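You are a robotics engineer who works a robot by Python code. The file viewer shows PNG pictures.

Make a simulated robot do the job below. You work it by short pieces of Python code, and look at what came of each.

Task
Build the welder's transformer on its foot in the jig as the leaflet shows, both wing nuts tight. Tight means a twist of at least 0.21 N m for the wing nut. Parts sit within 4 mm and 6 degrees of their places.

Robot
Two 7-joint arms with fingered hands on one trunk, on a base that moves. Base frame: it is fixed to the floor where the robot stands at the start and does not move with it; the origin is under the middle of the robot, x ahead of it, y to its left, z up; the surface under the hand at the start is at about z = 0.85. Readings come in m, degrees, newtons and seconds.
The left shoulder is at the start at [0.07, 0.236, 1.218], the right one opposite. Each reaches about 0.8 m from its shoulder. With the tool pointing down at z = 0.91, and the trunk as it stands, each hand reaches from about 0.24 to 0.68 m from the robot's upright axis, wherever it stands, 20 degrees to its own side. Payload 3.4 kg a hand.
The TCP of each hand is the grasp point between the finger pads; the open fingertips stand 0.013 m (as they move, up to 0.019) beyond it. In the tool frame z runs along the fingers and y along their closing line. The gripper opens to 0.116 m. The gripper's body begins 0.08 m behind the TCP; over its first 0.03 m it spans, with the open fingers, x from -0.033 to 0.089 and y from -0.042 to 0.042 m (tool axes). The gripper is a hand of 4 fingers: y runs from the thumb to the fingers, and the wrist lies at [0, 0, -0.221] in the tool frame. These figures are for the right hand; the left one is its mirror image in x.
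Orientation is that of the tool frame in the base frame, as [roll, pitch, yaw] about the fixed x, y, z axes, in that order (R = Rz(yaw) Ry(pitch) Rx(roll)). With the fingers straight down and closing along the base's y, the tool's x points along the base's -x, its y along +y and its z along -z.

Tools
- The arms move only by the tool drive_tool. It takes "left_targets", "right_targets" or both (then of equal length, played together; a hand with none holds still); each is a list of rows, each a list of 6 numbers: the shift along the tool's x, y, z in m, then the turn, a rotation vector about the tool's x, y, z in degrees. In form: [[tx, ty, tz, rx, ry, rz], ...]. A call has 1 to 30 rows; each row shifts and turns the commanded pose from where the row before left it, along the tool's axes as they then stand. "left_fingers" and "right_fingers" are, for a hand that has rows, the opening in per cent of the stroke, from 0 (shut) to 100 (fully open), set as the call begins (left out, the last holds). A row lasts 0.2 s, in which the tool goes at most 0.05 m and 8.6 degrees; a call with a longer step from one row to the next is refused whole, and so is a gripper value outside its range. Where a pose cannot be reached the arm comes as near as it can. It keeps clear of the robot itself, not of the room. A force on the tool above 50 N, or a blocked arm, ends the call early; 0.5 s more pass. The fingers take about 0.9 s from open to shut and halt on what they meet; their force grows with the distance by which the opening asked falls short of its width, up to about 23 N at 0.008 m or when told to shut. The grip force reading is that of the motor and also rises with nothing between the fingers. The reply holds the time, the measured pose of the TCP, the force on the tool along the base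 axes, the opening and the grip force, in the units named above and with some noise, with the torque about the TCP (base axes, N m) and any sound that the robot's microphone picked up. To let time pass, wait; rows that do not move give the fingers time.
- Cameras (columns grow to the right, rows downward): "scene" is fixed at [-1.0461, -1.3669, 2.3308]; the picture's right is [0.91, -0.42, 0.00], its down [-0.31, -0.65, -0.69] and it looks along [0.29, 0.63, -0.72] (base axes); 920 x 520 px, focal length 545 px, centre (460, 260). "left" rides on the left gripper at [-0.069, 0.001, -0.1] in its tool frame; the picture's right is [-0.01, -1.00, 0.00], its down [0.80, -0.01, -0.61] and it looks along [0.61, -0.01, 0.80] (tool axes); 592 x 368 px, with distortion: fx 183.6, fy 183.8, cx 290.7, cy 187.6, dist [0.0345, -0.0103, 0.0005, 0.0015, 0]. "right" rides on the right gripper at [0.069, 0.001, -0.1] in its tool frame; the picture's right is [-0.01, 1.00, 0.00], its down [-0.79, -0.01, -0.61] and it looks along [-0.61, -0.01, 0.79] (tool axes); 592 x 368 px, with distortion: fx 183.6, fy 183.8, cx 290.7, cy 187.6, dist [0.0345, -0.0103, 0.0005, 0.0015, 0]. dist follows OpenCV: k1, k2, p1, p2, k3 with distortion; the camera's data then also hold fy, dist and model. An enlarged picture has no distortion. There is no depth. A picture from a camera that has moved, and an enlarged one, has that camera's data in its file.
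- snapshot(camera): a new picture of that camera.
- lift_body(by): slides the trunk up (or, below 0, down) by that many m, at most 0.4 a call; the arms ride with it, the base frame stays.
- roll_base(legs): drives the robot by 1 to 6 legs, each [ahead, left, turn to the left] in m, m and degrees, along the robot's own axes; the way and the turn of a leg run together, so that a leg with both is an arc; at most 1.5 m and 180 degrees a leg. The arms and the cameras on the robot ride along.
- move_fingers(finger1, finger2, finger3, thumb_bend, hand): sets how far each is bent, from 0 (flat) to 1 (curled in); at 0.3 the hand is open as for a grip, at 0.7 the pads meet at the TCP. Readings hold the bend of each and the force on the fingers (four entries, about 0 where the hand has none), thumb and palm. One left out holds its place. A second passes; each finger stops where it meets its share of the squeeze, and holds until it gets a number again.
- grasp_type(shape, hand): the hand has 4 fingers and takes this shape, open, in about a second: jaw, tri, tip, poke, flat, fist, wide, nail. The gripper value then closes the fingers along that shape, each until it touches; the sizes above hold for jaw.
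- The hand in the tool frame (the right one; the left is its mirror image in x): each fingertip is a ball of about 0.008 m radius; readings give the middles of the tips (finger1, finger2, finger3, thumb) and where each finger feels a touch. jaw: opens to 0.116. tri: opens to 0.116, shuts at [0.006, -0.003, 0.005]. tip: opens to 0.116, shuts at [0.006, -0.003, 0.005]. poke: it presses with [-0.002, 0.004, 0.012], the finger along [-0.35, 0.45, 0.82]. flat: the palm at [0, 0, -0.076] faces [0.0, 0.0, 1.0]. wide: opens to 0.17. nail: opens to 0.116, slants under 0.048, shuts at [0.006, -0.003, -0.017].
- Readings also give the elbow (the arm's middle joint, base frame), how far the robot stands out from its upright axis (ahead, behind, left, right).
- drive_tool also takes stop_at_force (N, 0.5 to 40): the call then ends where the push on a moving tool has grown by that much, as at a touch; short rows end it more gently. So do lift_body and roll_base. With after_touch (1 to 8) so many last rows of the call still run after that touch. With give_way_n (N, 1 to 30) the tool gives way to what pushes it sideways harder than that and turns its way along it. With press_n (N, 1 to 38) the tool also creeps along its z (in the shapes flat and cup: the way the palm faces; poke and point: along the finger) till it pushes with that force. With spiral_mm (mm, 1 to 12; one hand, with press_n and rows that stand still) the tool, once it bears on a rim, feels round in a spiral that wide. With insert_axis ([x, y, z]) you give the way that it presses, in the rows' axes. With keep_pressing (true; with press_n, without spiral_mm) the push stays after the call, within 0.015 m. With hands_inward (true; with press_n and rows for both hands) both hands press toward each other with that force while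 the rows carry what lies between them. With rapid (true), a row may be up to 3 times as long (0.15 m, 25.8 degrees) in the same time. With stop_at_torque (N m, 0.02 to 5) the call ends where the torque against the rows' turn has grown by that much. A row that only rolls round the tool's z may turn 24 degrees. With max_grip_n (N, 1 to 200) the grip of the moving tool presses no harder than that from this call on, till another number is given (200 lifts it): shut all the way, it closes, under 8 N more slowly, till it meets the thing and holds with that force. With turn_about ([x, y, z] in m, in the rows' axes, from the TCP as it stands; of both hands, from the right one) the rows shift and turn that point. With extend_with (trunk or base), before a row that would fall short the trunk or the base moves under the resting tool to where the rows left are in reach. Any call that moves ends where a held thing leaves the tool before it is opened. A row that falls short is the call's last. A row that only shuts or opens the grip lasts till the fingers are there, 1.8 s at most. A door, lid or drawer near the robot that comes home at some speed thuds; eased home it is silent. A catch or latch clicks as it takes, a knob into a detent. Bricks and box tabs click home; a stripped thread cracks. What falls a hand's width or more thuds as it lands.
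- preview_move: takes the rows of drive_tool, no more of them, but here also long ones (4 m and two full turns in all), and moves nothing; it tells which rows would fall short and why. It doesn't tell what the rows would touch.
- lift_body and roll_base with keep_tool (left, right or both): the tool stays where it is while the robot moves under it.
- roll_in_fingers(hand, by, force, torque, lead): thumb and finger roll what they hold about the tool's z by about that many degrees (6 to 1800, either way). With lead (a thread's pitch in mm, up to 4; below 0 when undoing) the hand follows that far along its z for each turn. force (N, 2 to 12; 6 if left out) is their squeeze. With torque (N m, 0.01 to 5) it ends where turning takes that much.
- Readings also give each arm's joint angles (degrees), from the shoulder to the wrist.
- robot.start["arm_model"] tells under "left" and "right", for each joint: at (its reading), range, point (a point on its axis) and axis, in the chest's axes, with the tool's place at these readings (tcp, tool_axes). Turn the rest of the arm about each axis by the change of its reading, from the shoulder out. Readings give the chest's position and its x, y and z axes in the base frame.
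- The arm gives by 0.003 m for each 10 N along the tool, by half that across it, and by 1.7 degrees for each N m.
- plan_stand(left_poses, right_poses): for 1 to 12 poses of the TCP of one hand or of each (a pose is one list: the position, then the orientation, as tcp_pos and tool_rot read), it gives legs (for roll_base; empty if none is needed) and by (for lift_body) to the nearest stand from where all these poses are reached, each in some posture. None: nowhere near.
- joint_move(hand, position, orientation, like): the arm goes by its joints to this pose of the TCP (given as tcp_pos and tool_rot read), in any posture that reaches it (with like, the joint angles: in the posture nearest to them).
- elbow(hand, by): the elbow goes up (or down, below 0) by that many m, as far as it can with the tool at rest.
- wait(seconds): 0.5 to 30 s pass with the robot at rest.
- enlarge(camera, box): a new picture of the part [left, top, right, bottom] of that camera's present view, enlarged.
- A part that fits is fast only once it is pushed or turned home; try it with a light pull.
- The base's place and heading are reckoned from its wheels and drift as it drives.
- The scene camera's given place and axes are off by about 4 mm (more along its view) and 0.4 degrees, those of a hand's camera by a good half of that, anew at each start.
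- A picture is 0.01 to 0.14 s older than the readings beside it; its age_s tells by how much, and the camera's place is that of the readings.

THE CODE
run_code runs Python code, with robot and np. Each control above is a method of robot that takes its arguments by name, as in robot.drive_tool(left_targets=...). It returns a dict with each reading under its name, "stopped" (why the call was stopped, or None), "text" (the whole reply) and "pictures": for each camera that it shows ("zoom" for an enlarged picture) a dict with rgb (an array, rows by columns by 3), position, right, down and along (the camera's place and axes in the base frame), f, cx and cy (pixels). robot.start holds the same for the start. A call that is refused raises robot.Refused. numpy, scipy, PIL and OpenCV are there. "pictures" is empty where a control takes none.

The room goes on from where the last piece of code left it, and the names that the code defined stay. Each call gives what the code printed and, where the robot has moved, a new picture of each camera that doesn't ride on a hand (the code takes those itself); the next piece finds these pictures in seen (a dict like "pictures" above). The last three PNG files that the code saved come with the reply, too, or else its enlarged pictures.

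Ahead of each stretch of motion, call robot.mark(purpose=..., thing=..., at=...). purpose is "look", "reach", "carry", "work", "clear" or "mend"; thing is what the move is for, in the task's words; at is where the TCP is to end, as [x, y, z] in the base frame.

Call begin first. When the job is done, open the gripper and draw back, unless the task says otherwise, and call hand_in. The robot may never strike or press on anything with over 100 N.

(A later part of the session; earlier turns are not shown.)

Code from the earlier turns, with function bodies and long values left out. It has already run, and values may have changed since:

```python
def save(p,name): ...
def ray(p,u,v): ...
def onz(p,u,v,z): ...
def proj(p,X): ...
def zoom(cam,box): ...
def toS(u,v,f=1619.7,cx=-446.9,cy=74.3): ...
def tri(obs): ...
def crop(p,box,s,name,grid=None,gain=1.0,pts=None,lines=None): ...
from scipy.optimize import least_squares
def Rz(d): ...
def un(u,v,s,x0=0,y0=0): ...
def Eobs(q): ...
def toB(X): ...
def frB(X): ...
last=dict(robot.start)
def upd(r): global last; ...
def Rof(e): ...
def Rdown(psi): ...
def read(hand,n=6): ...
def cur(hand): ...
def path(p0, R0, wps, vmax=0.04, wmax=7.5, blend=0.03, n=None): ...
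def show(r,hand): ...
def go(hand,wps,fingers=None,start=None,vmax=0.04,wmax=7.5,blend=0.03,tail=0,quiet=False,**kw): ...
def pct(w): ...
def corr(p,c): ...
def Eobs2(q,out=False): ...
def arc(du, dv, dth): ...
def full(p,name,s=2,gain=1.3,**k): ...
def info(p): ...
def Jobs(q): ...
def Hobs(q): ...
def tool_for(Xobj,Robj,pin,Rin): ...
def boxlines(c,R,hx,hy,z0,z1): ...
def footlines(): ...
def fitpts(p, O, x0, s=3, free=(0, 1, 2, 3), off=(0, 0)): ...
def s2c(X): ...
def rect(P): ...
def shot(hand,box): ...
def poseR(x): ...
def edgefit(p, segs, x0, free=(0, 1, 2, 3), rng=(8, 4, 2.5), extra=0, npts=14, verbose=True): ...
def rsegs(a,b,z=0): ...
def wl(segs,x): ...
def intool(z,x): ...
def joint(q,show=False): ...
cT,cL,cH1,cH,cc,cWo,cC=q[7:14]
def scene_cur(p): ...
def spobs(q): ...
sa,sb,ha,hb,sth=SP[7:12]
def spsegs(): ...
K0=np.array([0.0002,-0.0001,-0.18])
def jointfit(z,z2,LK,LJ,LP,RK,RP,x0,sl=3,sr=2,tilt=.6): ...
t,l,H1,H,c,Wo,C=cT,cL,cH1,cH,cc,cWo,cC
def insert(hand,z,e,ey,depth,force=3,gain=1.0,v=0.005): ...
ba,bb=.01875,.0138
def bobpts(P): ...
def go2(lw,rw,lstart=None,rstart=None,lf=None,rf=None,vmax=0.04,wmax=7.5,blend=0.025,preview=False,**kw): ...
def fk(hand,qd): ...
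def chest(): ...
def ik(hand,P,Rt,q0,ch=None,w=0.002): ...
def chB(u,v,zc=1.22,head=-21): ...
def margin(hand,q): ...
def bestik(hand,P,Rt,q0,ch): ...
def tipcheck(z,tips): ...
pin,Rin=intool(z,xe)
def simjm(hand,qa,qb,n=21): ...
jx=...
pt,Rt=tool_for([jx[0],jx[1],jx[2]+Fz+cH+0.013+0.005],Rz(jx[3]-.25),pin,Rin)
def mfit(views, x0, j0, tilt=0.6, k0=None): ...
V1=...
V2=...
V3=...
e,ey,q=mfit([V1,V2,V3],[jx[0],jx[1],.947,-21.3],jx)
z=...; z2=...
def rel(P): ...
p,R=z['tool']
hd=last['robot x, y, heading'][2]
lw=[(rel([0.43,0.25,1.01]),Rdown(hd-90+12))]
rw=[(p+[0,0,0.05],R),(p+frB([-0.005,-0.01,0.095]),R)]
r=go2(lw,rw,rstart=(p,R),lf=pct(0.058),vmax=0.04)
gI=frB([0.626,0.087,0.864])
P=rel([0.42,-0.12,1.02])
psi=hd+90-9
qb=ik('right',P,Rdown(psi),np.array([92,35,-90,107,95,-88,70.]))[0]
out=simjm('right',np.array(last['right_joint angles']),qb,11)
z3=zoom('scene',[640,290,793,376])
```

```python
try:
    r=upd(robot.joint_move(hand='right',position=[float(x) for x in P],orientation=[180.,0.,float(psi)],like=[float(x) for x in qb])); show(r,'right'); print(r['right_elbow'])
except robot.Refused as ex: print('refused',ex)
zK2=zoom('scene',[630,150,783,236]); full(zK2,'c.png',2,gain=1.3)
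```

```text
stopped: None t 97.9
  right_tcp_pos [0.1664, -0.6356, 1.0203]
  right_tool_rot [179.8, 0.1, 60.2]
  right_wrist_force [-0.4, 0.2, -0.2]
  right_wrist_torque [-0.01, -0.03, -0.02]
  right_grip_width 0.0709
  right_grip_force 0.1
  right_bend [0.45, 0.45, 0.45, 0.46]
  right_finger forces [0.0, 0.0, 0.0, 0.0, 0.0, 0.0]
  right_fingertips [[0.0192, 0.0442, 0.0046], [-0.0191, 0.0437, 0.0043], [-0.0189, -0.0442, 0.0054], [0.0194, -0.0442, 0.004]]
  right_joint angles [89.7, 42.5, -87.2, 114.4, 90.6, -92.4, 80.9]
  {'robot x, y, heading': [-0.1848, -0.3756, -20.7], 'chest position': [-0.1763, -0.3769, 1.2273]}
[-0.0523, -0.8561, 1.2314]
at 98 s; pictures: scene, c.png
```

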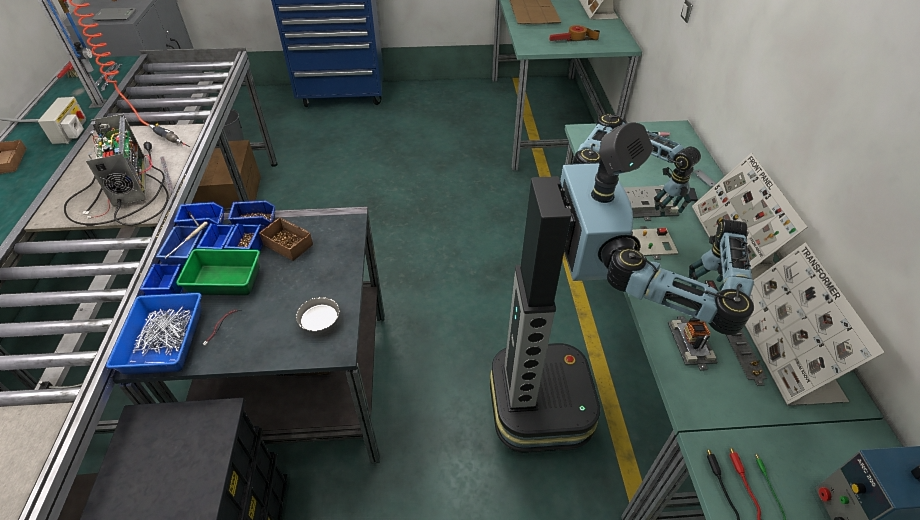

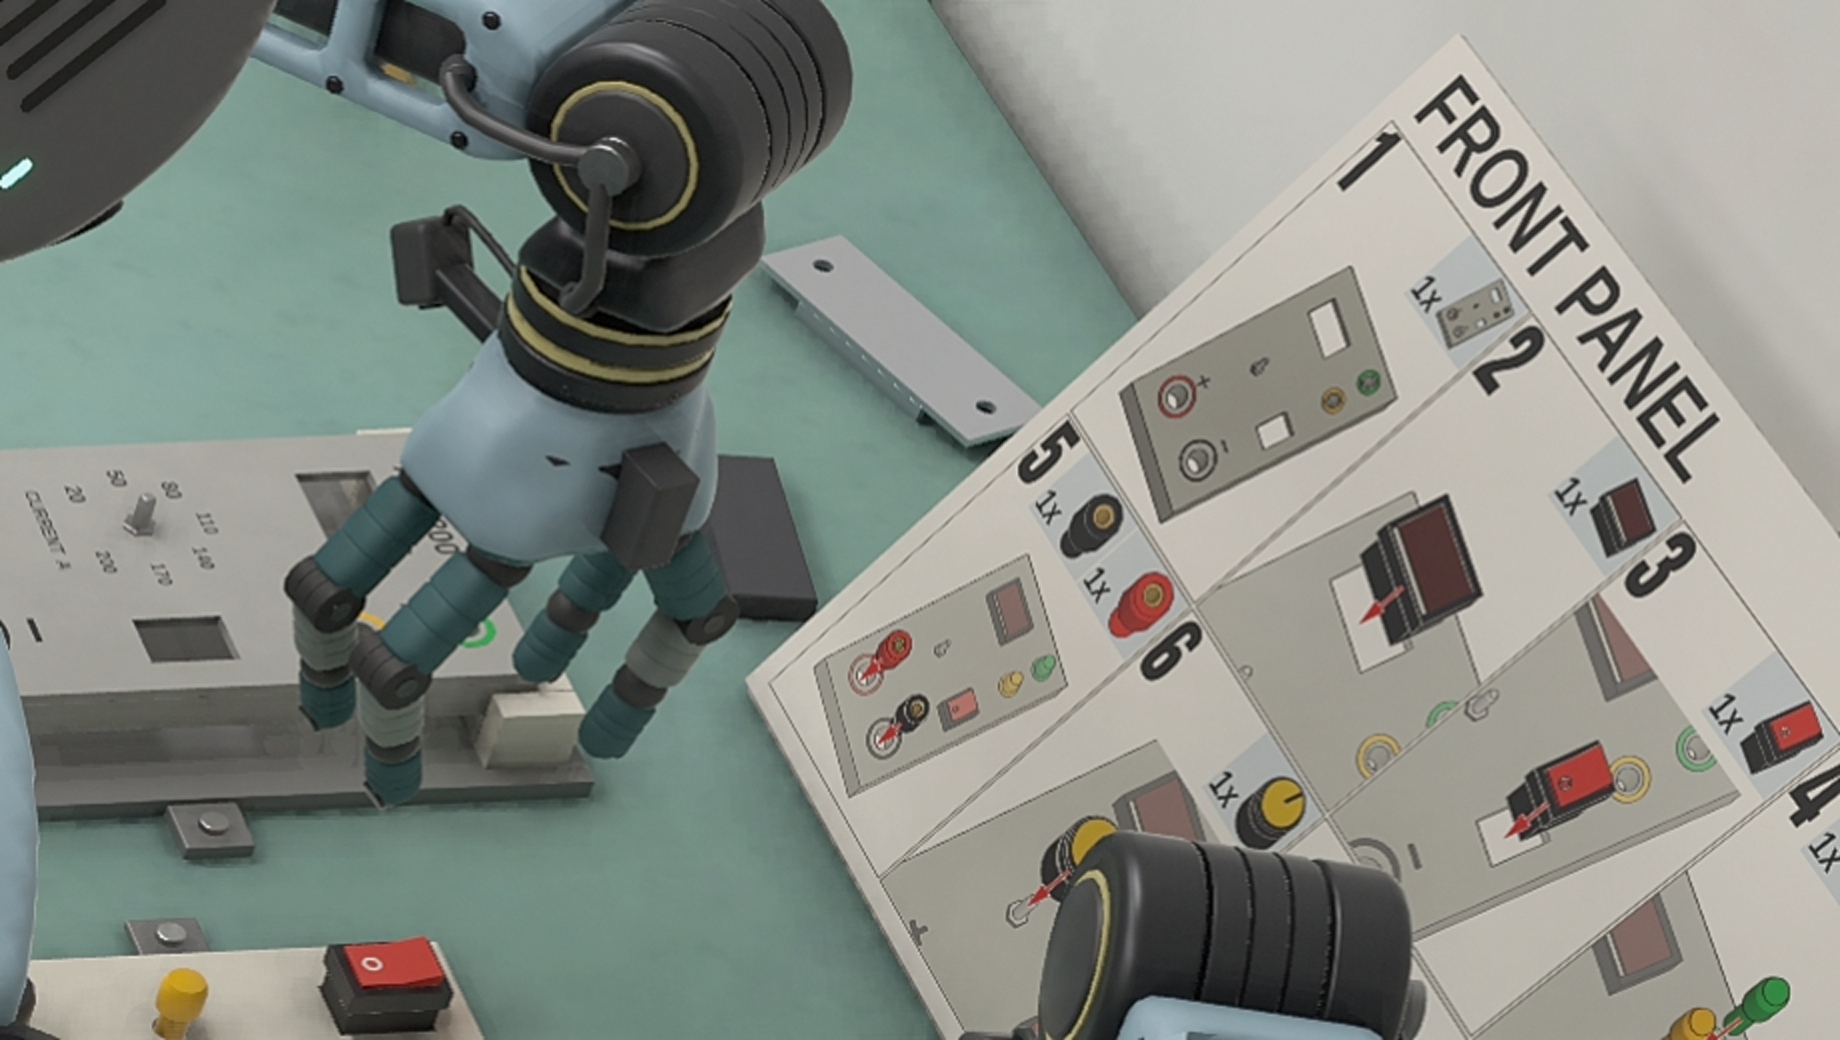

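```python
zK2c=scene_cur(zK2)
for n,(u,v,zz) in dict(I1=(774,458,.86),I2=(816,600,.86),I2b=(814,617,.85),leaf=(746,680,.852)).items(): print(n,toB(onz(zK2c,*un(u,v,2),zz)))
o,d=ray(zK2c,*un(1462,35,2)); o=toB(o);d=toB(d); print('leaf top',o+d*(1.112-o[2])/d[2])
for u,v in((.10,.02),(.11,.01),(.12,.02)):
    ch=chB(u,v,1.227)
    print(u,v,bestik('right',frB([.626,.087,.863]),Rdown(60),np.array(last['right_joint angles']),ch),bestik('left',frB([.711,.191,.863]),Rdown(-93),np.array(last['left_joint angles']),ch))
print(robot.plan_stand(left_poses=[[*map(float,frB([.711,.191,.863])),180,0,-93]],right_poses=[[*map(float,frB([.626,.087,.863])),180,0,60]])['text'])
```

```text
I1 [0.6405 0.1289 0.86  ]
I2 [0.6263 0.0515 0.86  ]
I2b [0.6298 0.054  0.85  ]
leaf [0.5924 0.0207 0.852 ]
leaf top [0.7427 0.0197 1.112 ]
0.1 0.02 (array([ 73., -13., -90.,  36.,  77., -79.,  59.]), 0.0, np.float64(9.6), array([ 0.41, -0.12,  1.15])) (array([ 74.,  12., -88.,  36., -98.,  77.,  43.]), 0.0, np.float64(34.4), array([0.43, 0.29, 1.16]))
0.11 0.01 (array([ 72., -14., -90.,  38.,  76., -79.,  62.]), 0.0, np.float64(9.5), array([ 0.42, -0.13,  1.15])) (array([ 74.,  18., -88.,  45., -99.,  77.,  46.]), 0.0, np.float64(37.6), array([0.44, 0.3 , 1.15]))
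0.12 0.02 (array([ 72.,  -8., -90.,  48.,  75., -80.,  66.]), 0.0, np.float64(15.0), array([ 0.44, -0.15,  1.15])) (array([ 74.,  19., -88.,  50., -99.,  78.,  50.]), 0.0, np.float64(37.4), array([0.44, 0.32, 1.15]))
legs: [[0.225, 0.45, 0.0]]
by: -0.1
at 98 s; pictures: scene
```

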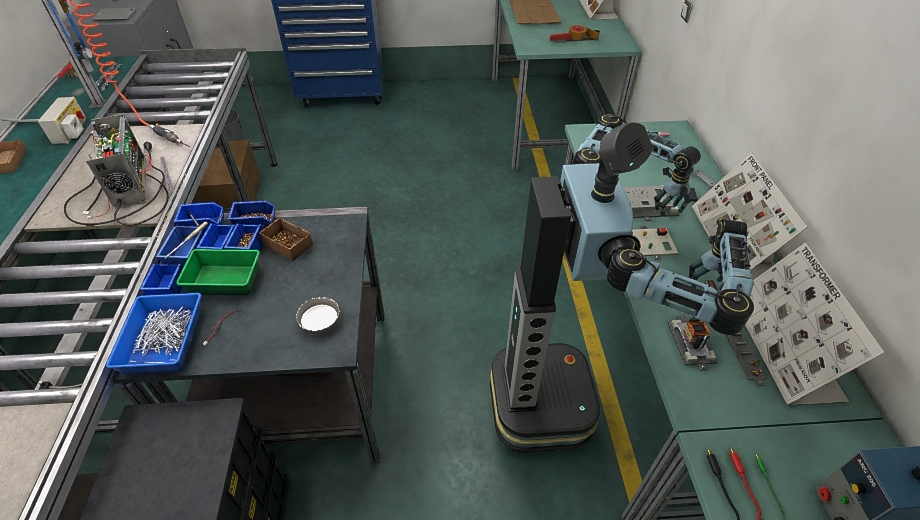

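```python
def base_to(u,v,**kw):
    x,y,h=last['robot x, y, heading'];d=Rz(-h)@(frB([u,v,0])-[x,y,0])
    return upd(robot.roll_base(legs=[[float(d[0]),float(d[1]),0.0]],**kw))
gI=frB([0.6186,0.093,0.864]); psiI=58.6
r=base_to(0.125,0.03); show(r,'right')
if not r['stopped']:
    zc=shot('left',[200,0,592,230]); full(zc,'b.png',2)
    p,R=cur('right'); print(toB(p))
    wps=[(gI+frB([-0.01,0,0.125]),Rdown(psiI)),(gI+[0,0,0.05],Rdown(psiI))]
    pv=robot.preview_move(right_targets=path(p,R,wps+[(gI,Rdown(psiI))]))['text'];print(pv)
    P0=robot.snapshot(camera='left')['pictures']['left']; crop(P0,(0,0,592,368),2,'a.png')
    print(toB(last['left_tcp_pos']))
```

```text
stopped: None t 100.6
  right_tcp_pos [0.4728, -0.2856, 1.0202]
  right_tool_rot [179.9, 0.2, 59.7]
  right_wrist_force [0.5, 0.2, -0.5]
  right_wrist_torque [-0.03, 0.02, 0.02]
  right_grip_width 0.0709
  right_grip_force 0.0
  right_bend [0.45, 0.45, 0.45, 0.46]
  right_finger forces [0.0, 0.0, 0.1, 0.0, 0.1, 0.1]
  right_fingertips [[0.0192, 0.0442, 0.0046], [-0.0191, 0.0437, 0.0043], [-0.0189, -0.0442, 0.0054], [0.0194, -0.0442, 0.004]]
  right_joint angles [89.7, 42.9, -87.1, 114.7, 90.6, -92.4, 80.9]
  {'robot x, y, heading': [0.128, -0.0247, -21.3], 'chest position': [0.1327, -0.0233, 1.2277]}
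[ 0.5437 -0.0972  1.0202]
every row is in reach
right fingertips at the last pose, as now bent (base frame): [[0.657, -0.143, 0.86], [0.638, -0.175, 0.86], [0.562, -0.129, 0.86], [0.582, -0.097, 0.861]]
[0.5535 0.2756 1.0095]
at 101 s; pictures: scene, b.png, a.png
```

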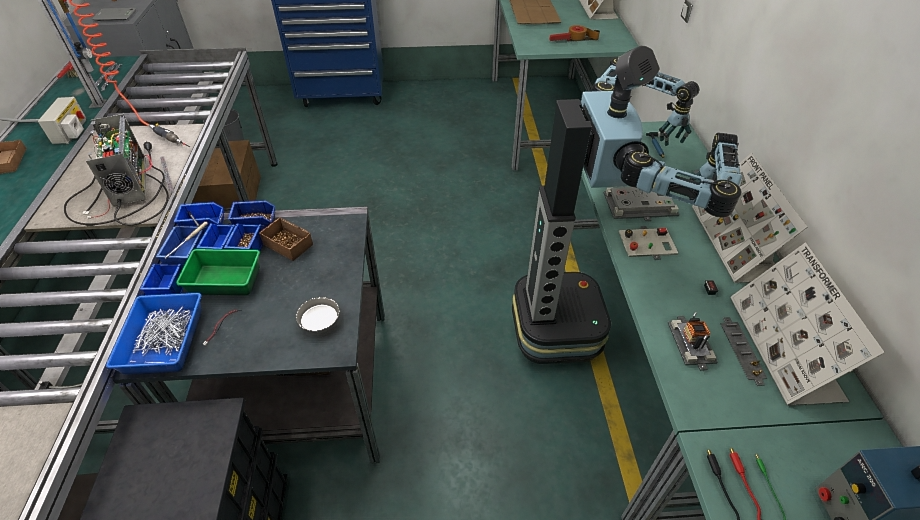

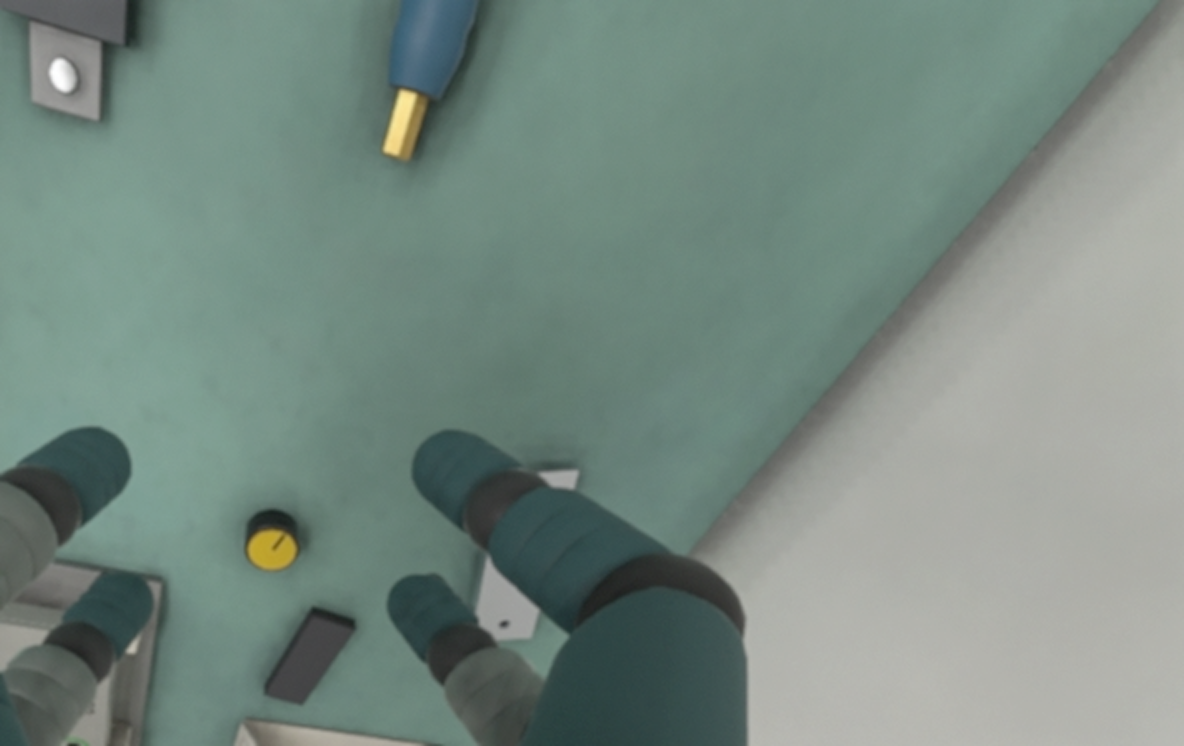

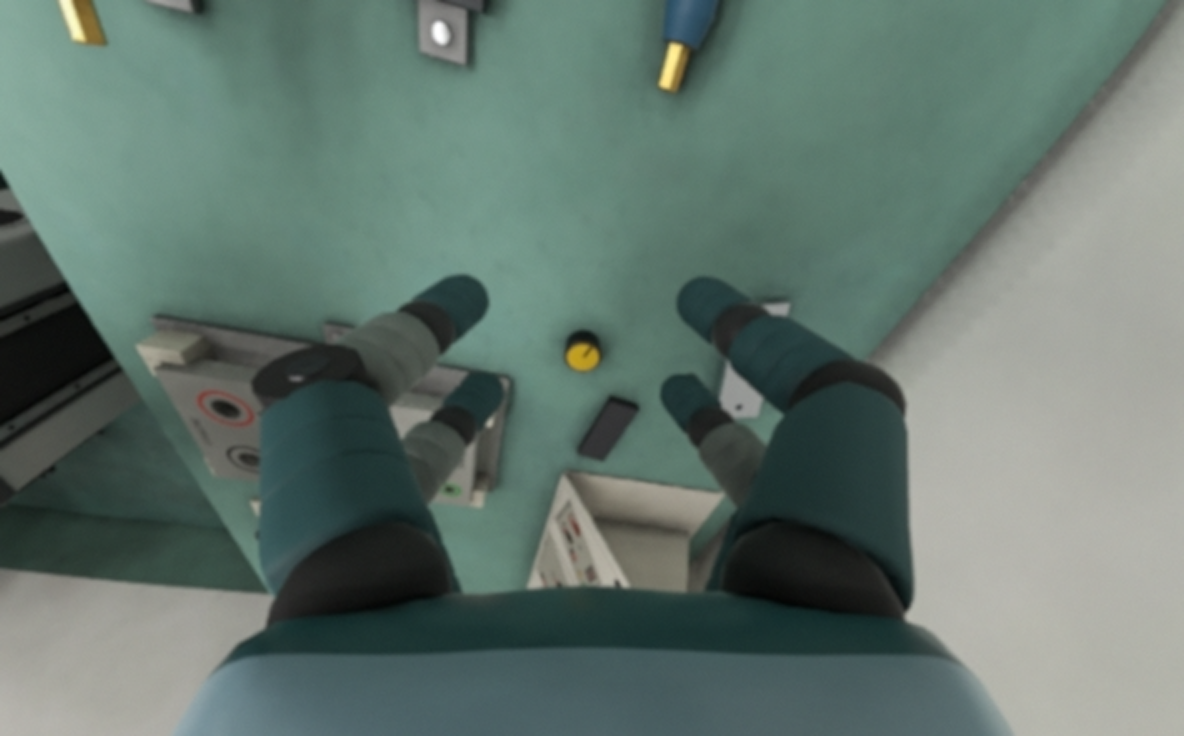

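```python
zI2=shot('left',[275,185,335,245]); full(zI2,'b.png',2,gain=1.6)
rr=rect([onz(zc,*un(u,v,2),.86) for u,v in((309,617),(355,627),(303,704),(264,694))]); print(toB(rr[0]),rr[1:])
print('leaflet corner',toB(onz(zc,*un(243,719,2),.852)))
gI=np.array([rr[0][0],rr[0][1],0.864])
if np.linalg.norm(toB(gI)[:2]-[0.6186,0.093])<0.02:
    wps=[(gI+frB([-0.015,0,0.125]),Rdown(psiI)),(gI+[0,0,0.05],Rdown(psiI))]
    r=go('right',wps,fingers=pct(0.048),vmax=0.035,blend=0.025)
    z=shot('right',[200,60,380,240]); full(z,'a.png',3,gain=1.6)
```

```text
[0.619  0.0924 0.86  ] (np.float64(0.02929160386408226), np.float64(0.07729090405756736), np.float64(-27.21986530830717), np.float64(-30.115406966961082))
leaflet corner [0.5913 0.0164 0.852 ]
stopped: None t 102.8
  right_tcp_pos [0.6109, -0.1362, 0.9152]
  right_tool_rot [-179.9, -0.1, 58.8]
  right_wrist_force [-0.6, 0.0, -0.1]
  right_wrist_torque [0.0, -0.01, 0.01]
  right_grip_width 0.0471
  right_grip_force 0.0
  right_bend [0.53, 0.53, 0.53, 0.54]
  right_finger forces [0.0, 0.0, 0.0, 0.0, 0.0, 0.0]
  right_fingertips [[0.0185, 0.0318, 0.0046], [-0.0186, 0.032, 0.0046], [-0.0193, -0.0327, 0.0053], [0.0195, -0.0322, 0.004]]
  right_joint angles [82.3, -3.1, -94.6, 62.3, 85.2, -82.5, 76.0]
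  {"right joints allow a turn about the tool's z of": [100.0, -240.0], 'robot x, y, heading': [0.1228, -0.0239, -21.4], 'chest position': [0.1301, -0.0244, 1.2162]}
at 103 s; pictures: scene, b.png, a.png
```

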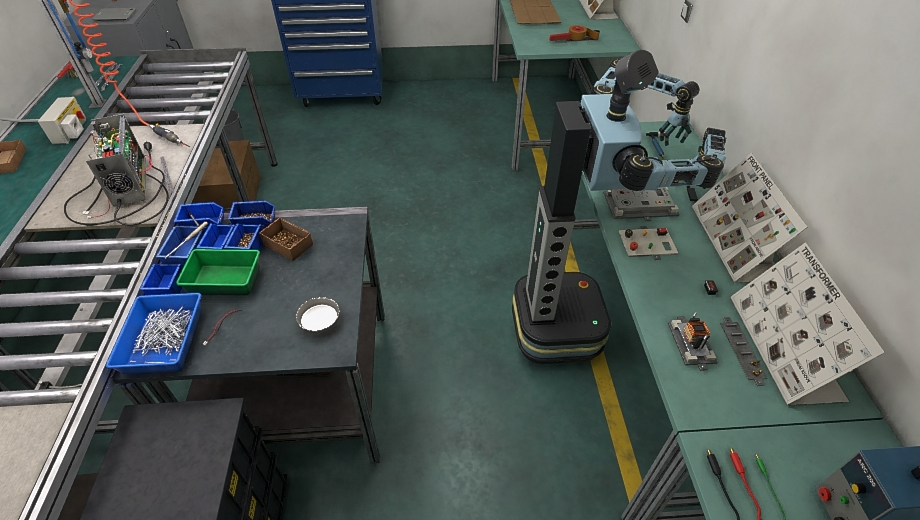

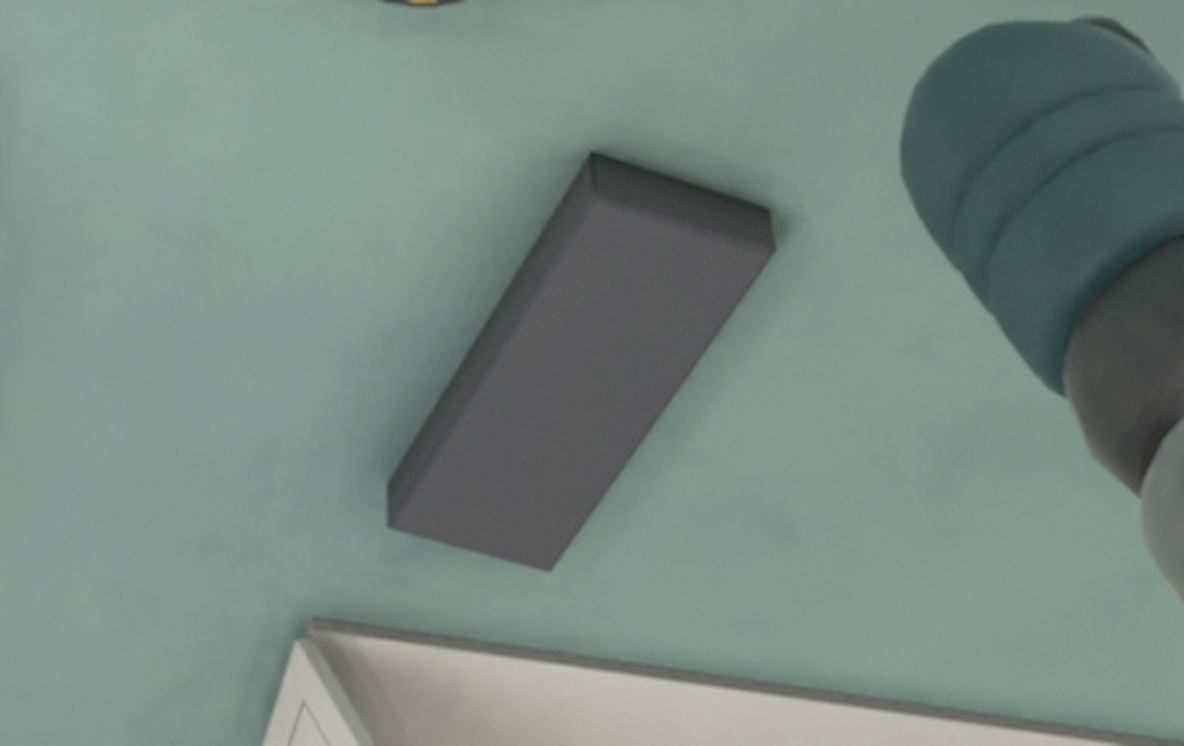

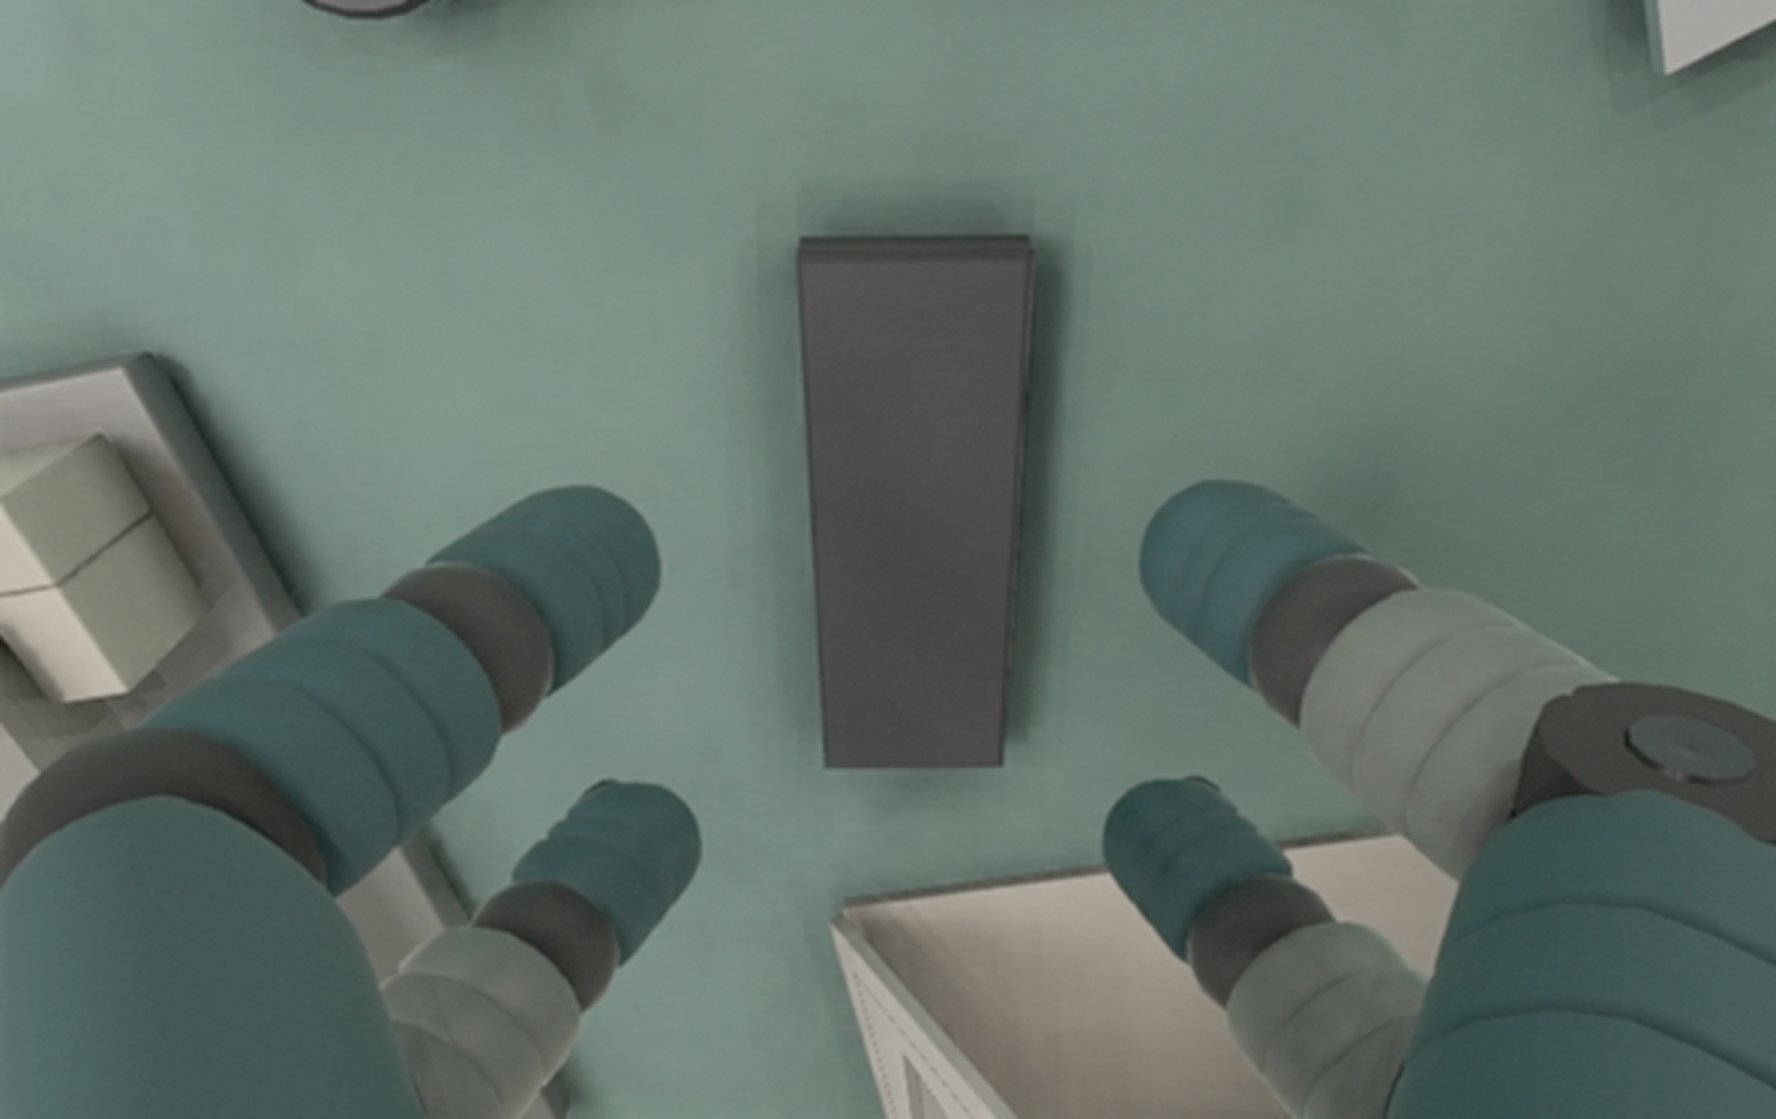

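```python
def Iobs(q):
    x=np.r_[q[:4],0,0];a,b,h,c_=q[4:8];W=lambda *X:poseR(x)@np.array(X)+x[:3];pl=corr(zI2,q[8:14]);res=[]
    for X,u,v in((W(-a,b,0),801,237),(W(a,b,0),1028,234),(W(-a+c_,b-c_,h),803,264),(W(a-c_,b-c_,h),1028,261),(W(-a+c_,-b+c_,h),826,768),(W(a-c_,-b+c_,h),1001,765)): res+=list(proj(z,X)[0]-un(u,v,3))
    for X,u,v in((W(-a,b,0),592,152),(W(a,b,0),769,208),(W(-a,-b,0),387,484),(W(-a+c_,b-c_,h),598,198),(W(a-c_,b-c_,h),772,254),(W(-a+c_,-b+c_,h),390,526),(W(a-c_,-b+c_,h),549,572)): res+=list(proj(pl,X)[0]-un(u,v,2))
    return np.r_[res,q[8:14]/np.array([.003]*3+[.15]*3),(q[2]-.85)/.001,(c_-.0007)/.0003]
s=least_squares(Iobs,np.r_[gI[:2],.85,-31.4,.015,.039,.01,.0007,np.zeros(6)],x_scale='jac');IF=s.x;print(IF,s.fun.std())
ia,ib,ih=IF[4:7]
g=np.array([IF[0],IF[1],IF[2]+0.0133])
r=go('right',[(g+[0,0,0.008],Rdown(IF[3]+90)),(g,Rdown(IF[3]+90))],start=z['tool'],vmax=0.012,blend=.004,stop_at_force=3)
r=upd(robot.drive_tool(right_targets=[[0]*6],right_fingers=0,max_grip_n=12)); show(r,'right')
z=shot('right',[200,90,380,270]); full(z,'a.png',3,gain=1.6)
```

```text
[  0.6101  -0.1392   0.8499 -31.2002   0.0149   0.0401   0.0096   0.0007  -0.0015   0.001    0.0008   0.0152  -0.008   -0.016 ] 0.4522130481956414
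stopped: None t 105.2
  right_tcp_pos [0.6087, -0.1409, 0.8642]
  right_tool_rot [-179.9, -0.2, 58.8]
  right_wrist_force [-0.1, 0.1, 2.6]
  right_wrist_torque [-0.07, -0.04, -0.02]
  right_grip_width 0.0471
  right_grip_force 0.1
  right_bend [0.53, 0.53, 0.53, 0.54]
  right_finger forces [0.4, 1.4, 0.2, 0.0, 0.0, 0.0]
  right_fingertips [[0.0185, 0.0318, 0.0046], [-0.0186, 0.032, 0.0046], [-0.0193, -0.0327, 0.0053], [0.0195, -0.0322, 0.004]]
  right_touch [None, [-0.0199, 0.0351, 0.0138], None, None]
  right_joint angles [77.0, -4.0, -96.8, 58.4, 81.8, -78.0, 74.1]
  {"right joints allow a turn about the tool's z of": [100.0, -240.0], 'robot x, y, heading': [0.1228, -0.0239, -21.4], 'chest position': [0.13, -0.0245, 1.2162]}
stopped: None t 106.7
  right_tcp_pos [0.6089, -0.1411, 0.864]
  right_tool_rot [-180.0, -0.1, 58.8]
  right_wrist_force [-0.8, -1.3, 2.5]
  right_mean force [0.38, -0.19, 3.0]
  right_wrist_torque [0.02, 0.03, -0.01]
  right_grip_width 0.026
  right_grip_force 12.1
  right_bend [0.61, 0.61, 0.61, 0.61]
  right_finger forces [6.9, 6.2, 6.6, 0.0, 6.4, 0.1]
  right_fingertips [[0.0187, 0.0204, 0.005], [-0.0195, 0.0213, 0.0048], [-0.0185, -0.0213, 0.0055], [0.019, -0.0208, 0.0043]]
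  right_touch [[0.0193, 0.0147, 0.0049], [-0.0191, 0.0162, 0.0052], [-0.0194, -0.0159, 0.0064], [0.0189, -0.015, 0.0047]]
  right_joint angles [77.0, -4.1, -96.8, 58.3, 81.7, -78.0, 74.0]
  {"right joints allow a turn about the tool's z of": [100.0, -240.0], 'robot x, y, heading': [0.1228, -0.0239, -21.4], 'chest position': [0.1298, -0.0245, 1.2162]}
at 107 s; pictures: scene, a.png
```

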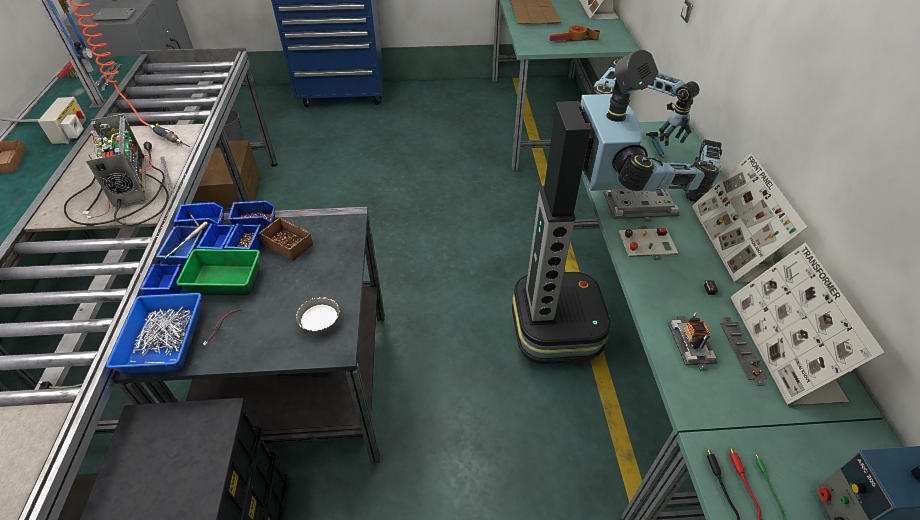

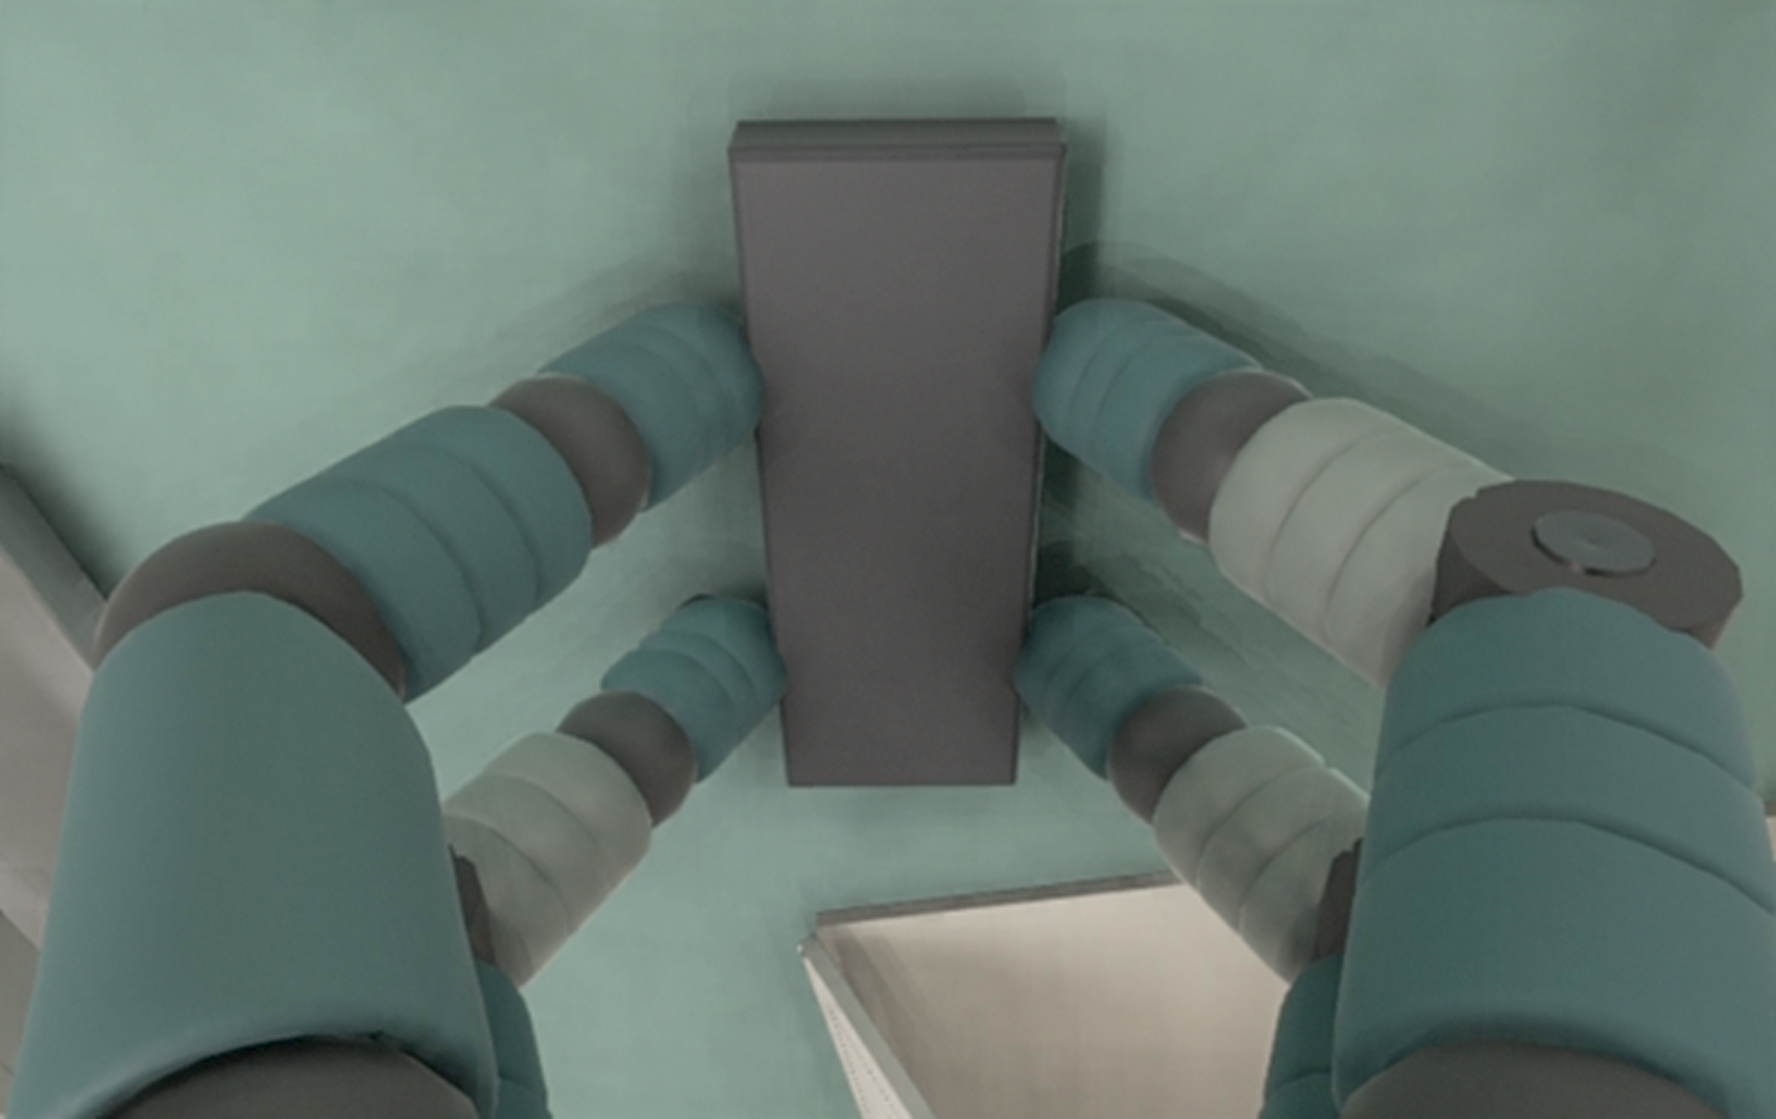

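```python
def Ipts(B,T): return [((-ia,ib,0),*B[0]),((ia,ib,0),*B[1])]+[((sx*(ia-.0007),sy*(ib-.0007),ih),*uv) for (sx,sy),uv in zip(((-1,1),(1,1),(1,-1),(-1,-1)),T)]
xi=fitpts(z,Ipts([(738,121),(1057,118)],[(735,161),(1060,158),(1013,784),(789,785)]),IF[:4]); pinI,RinI=intool(z,xi); print(pinI)
robot.mark(purpose='carry',thing='I core',at=[0.089,-0.725,0.943])
p,R=z['tool']; hd=last['robot x, y, heading'][2]
r=go('right',[(p+[0,0,0.035],R)],start=(p,R),vmax=0.015)
gC=frB([0.711,0.191,0.864]); psiC=-21+17.9-90
if min(r['right_finger forces'][:3])>3:
    p,R=cur('right')
    rw=[(p+frB([-0.01,0,0.075]),R),(rel([0.375,0.0,1.0]),Rdown(hd+90))]
    pl,Rl=cur('left')
    lw=[(pl+frB([0.06,0,0]),Rl),(gC+frB([0,0.02,0.12]),Rdown(psiC)),(gC+[0,0,0.055],Rdown(psiC))]
    print(go2(lw,rw,preview=True))
    ls=cur('left');rs=cur('right')
    RR=path(*rs,rw,0.035,7.5,0.025);LL=path(*ls,lw[1:],0.035,7.5,0.025);n=max(len(RR),len(LL)+5)
    robot.mark(purpose='reach',thing='clamp bar',at=[float(x) for x in gC])
    r=upd(robot.drive_tool(right_targets=RR+[[0]*6]*(n-len(RR)),left_targets=[[0]*6]*(n-len(LL))+LL,left_fingers=pct(0.056))); show(r,'left'); show(r,'right')
    z=shot('left',[200,40,380,240]); full(z,'a.png',3,gain=1.1)
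    z2=shot('right',[200,90,380,270]); full(z2,'b.png',2,gain=1.6)
```

```text
fit [  0.6104  -0.1392   0.8505 -31.1335   0.       0.    ] rms px 0.48 max 0.75
[ 0.0019 -0.      0.0131]
stopped: None t 108.0
  right_tcp_pos [0.6102, -0.1404, 0.899]
  right_tool_rot [-180.0, -0.2, 58.8]
  right_wrist_force [-0.7, 0.1, -1.3]
  right_wrist_torque [0.01, 0.04, -0.04]
  right_grip_width 0.0259
  right_grip_force 12.2
  right_bend [0.62, 0.61, 0.62, 0.61]
  right_finger forces [11.8, 11.0, 10.9, 0.0, 11.7, 0.0]
  right_fingertips [[0.0193, 0.02, 0.0046], [-0.0195, 0.0213, 0.0048], [-0.0192, -0.0197, 0.0045], [0.019, -0.0197, 0.0045]]
  right_touch [[0.0189, 0.0152, 0.0042], [-0.0197, 0.0151, 0.005], [-0.0191, -0.0151, 0.0048], [0.019, -0.0149, 0.0037]]
  right_joint angles [79.9, -2.6, -94.2, 61.7, 82.8, -81.6, 75.2]
  {"right joints allow a turn about the tool's z of": [100.0, -240.0], 'robot x, y, heading': [0.1228, -0.0239, -21.4], 'chest position': [0.1302, -0.0246, 1.2162]}
every row is in reach
left fingertips at the last pose, as now bent (base frame): [[0.696, -0.056, 0.914], [0.694, -0.094, 0.914], [0.768, -0.098, 0.914], [0.77, -0.06, 0.915]]
right fingertips at the last pose, as now bent (base frame): [[0.497, -0.15, 0.994], [0.484, -0.186, 0.994], [0.446, -0.171, 0.995], [0.46, -0.135, 0.995]]
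stopped: None t 111.4
  left_tcp_pos [0.7316, -0.0789, 0.919]
  left_tool_rot [179.9, 0.1, -93.3]
  left_wrist_force [1.1, 0.0, 0.0]
  left_wrist_torque [0.01, 0.04, 0.01]
  left_grip_width 0.0558
  left_grip_force 0.1
  left_bend [0.51, 0.51, 0.51, 0.51]
  left_finger forces [0.0, 0.0, 0.1, 0.0, 0.0, 0.0]
  left_fingertips [[-0.0181, 0.0363, 0.0055], [0.0189, 0.0365, 0.0049], [0.0189, -0.0364, 0.0053], [-0.0194, -0.0366, 0.0044]]
  left_joint angles [77.2, 25.8, -83.7, 63.4, -100.8, 85.5, 55.3]
  {"left joints allow a turn about the tool's z of": [220.0, -120.0], "right joints allow a turn about the tool's z of": [80.0, -260.0], 'robot x, y, heading': [0.1228, -0.0239, -21.4], 'chest position': [0.1305, -0.0264, 1.226]}
stopped: None t 111.4
  right_tcp_pos [0.4728, -0.1605, 0.9996]
  right_tool_rot [179.9, -0.1, 68.7]
  right_wrist_force [-0.6, 0.4, -0.9]
  right_wrist_torque [0.02, -0.02, -0.05]
  right_grip_width 0.0265
  right_grip_force 12.0
  right_bend [0.62, 0.61, 0.62, 0.61]
  right_finger forces [12.7, 10.7, 11.0, 0.0, 12.3, 0.0]
  right_fingertips [[0.0192, 0.0203, 0.0041], [-0.0191, 0.0198, 0.0054], [-0.0185, -0.0195, 0.0051], [0.019, -0.0197, 0.0045]]
  right_touch [[0.0182, 0.0155, 0.0038], [-0.0197, 0.0148, 0.005], [-0.0189, -0.0147, 0.0051], [0.019, -0.0159, 0.0041]]
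  right_joint angles [87.2, 20.6, -88.2, 110.4, 87.5, -91.6, 89.9]
  {"left joints allow a turn about the tool's z of": [220.0, -120.0], "right joints allow a turn about the tool's z of": [80.0, -260.0], 'robot x, y, heading': [0.1228, -0.0239, -21.4], 'chest position': [0.1305, -0.0264, 1.226]}
at 111 s; pictures: scene, a.png, b.png
```

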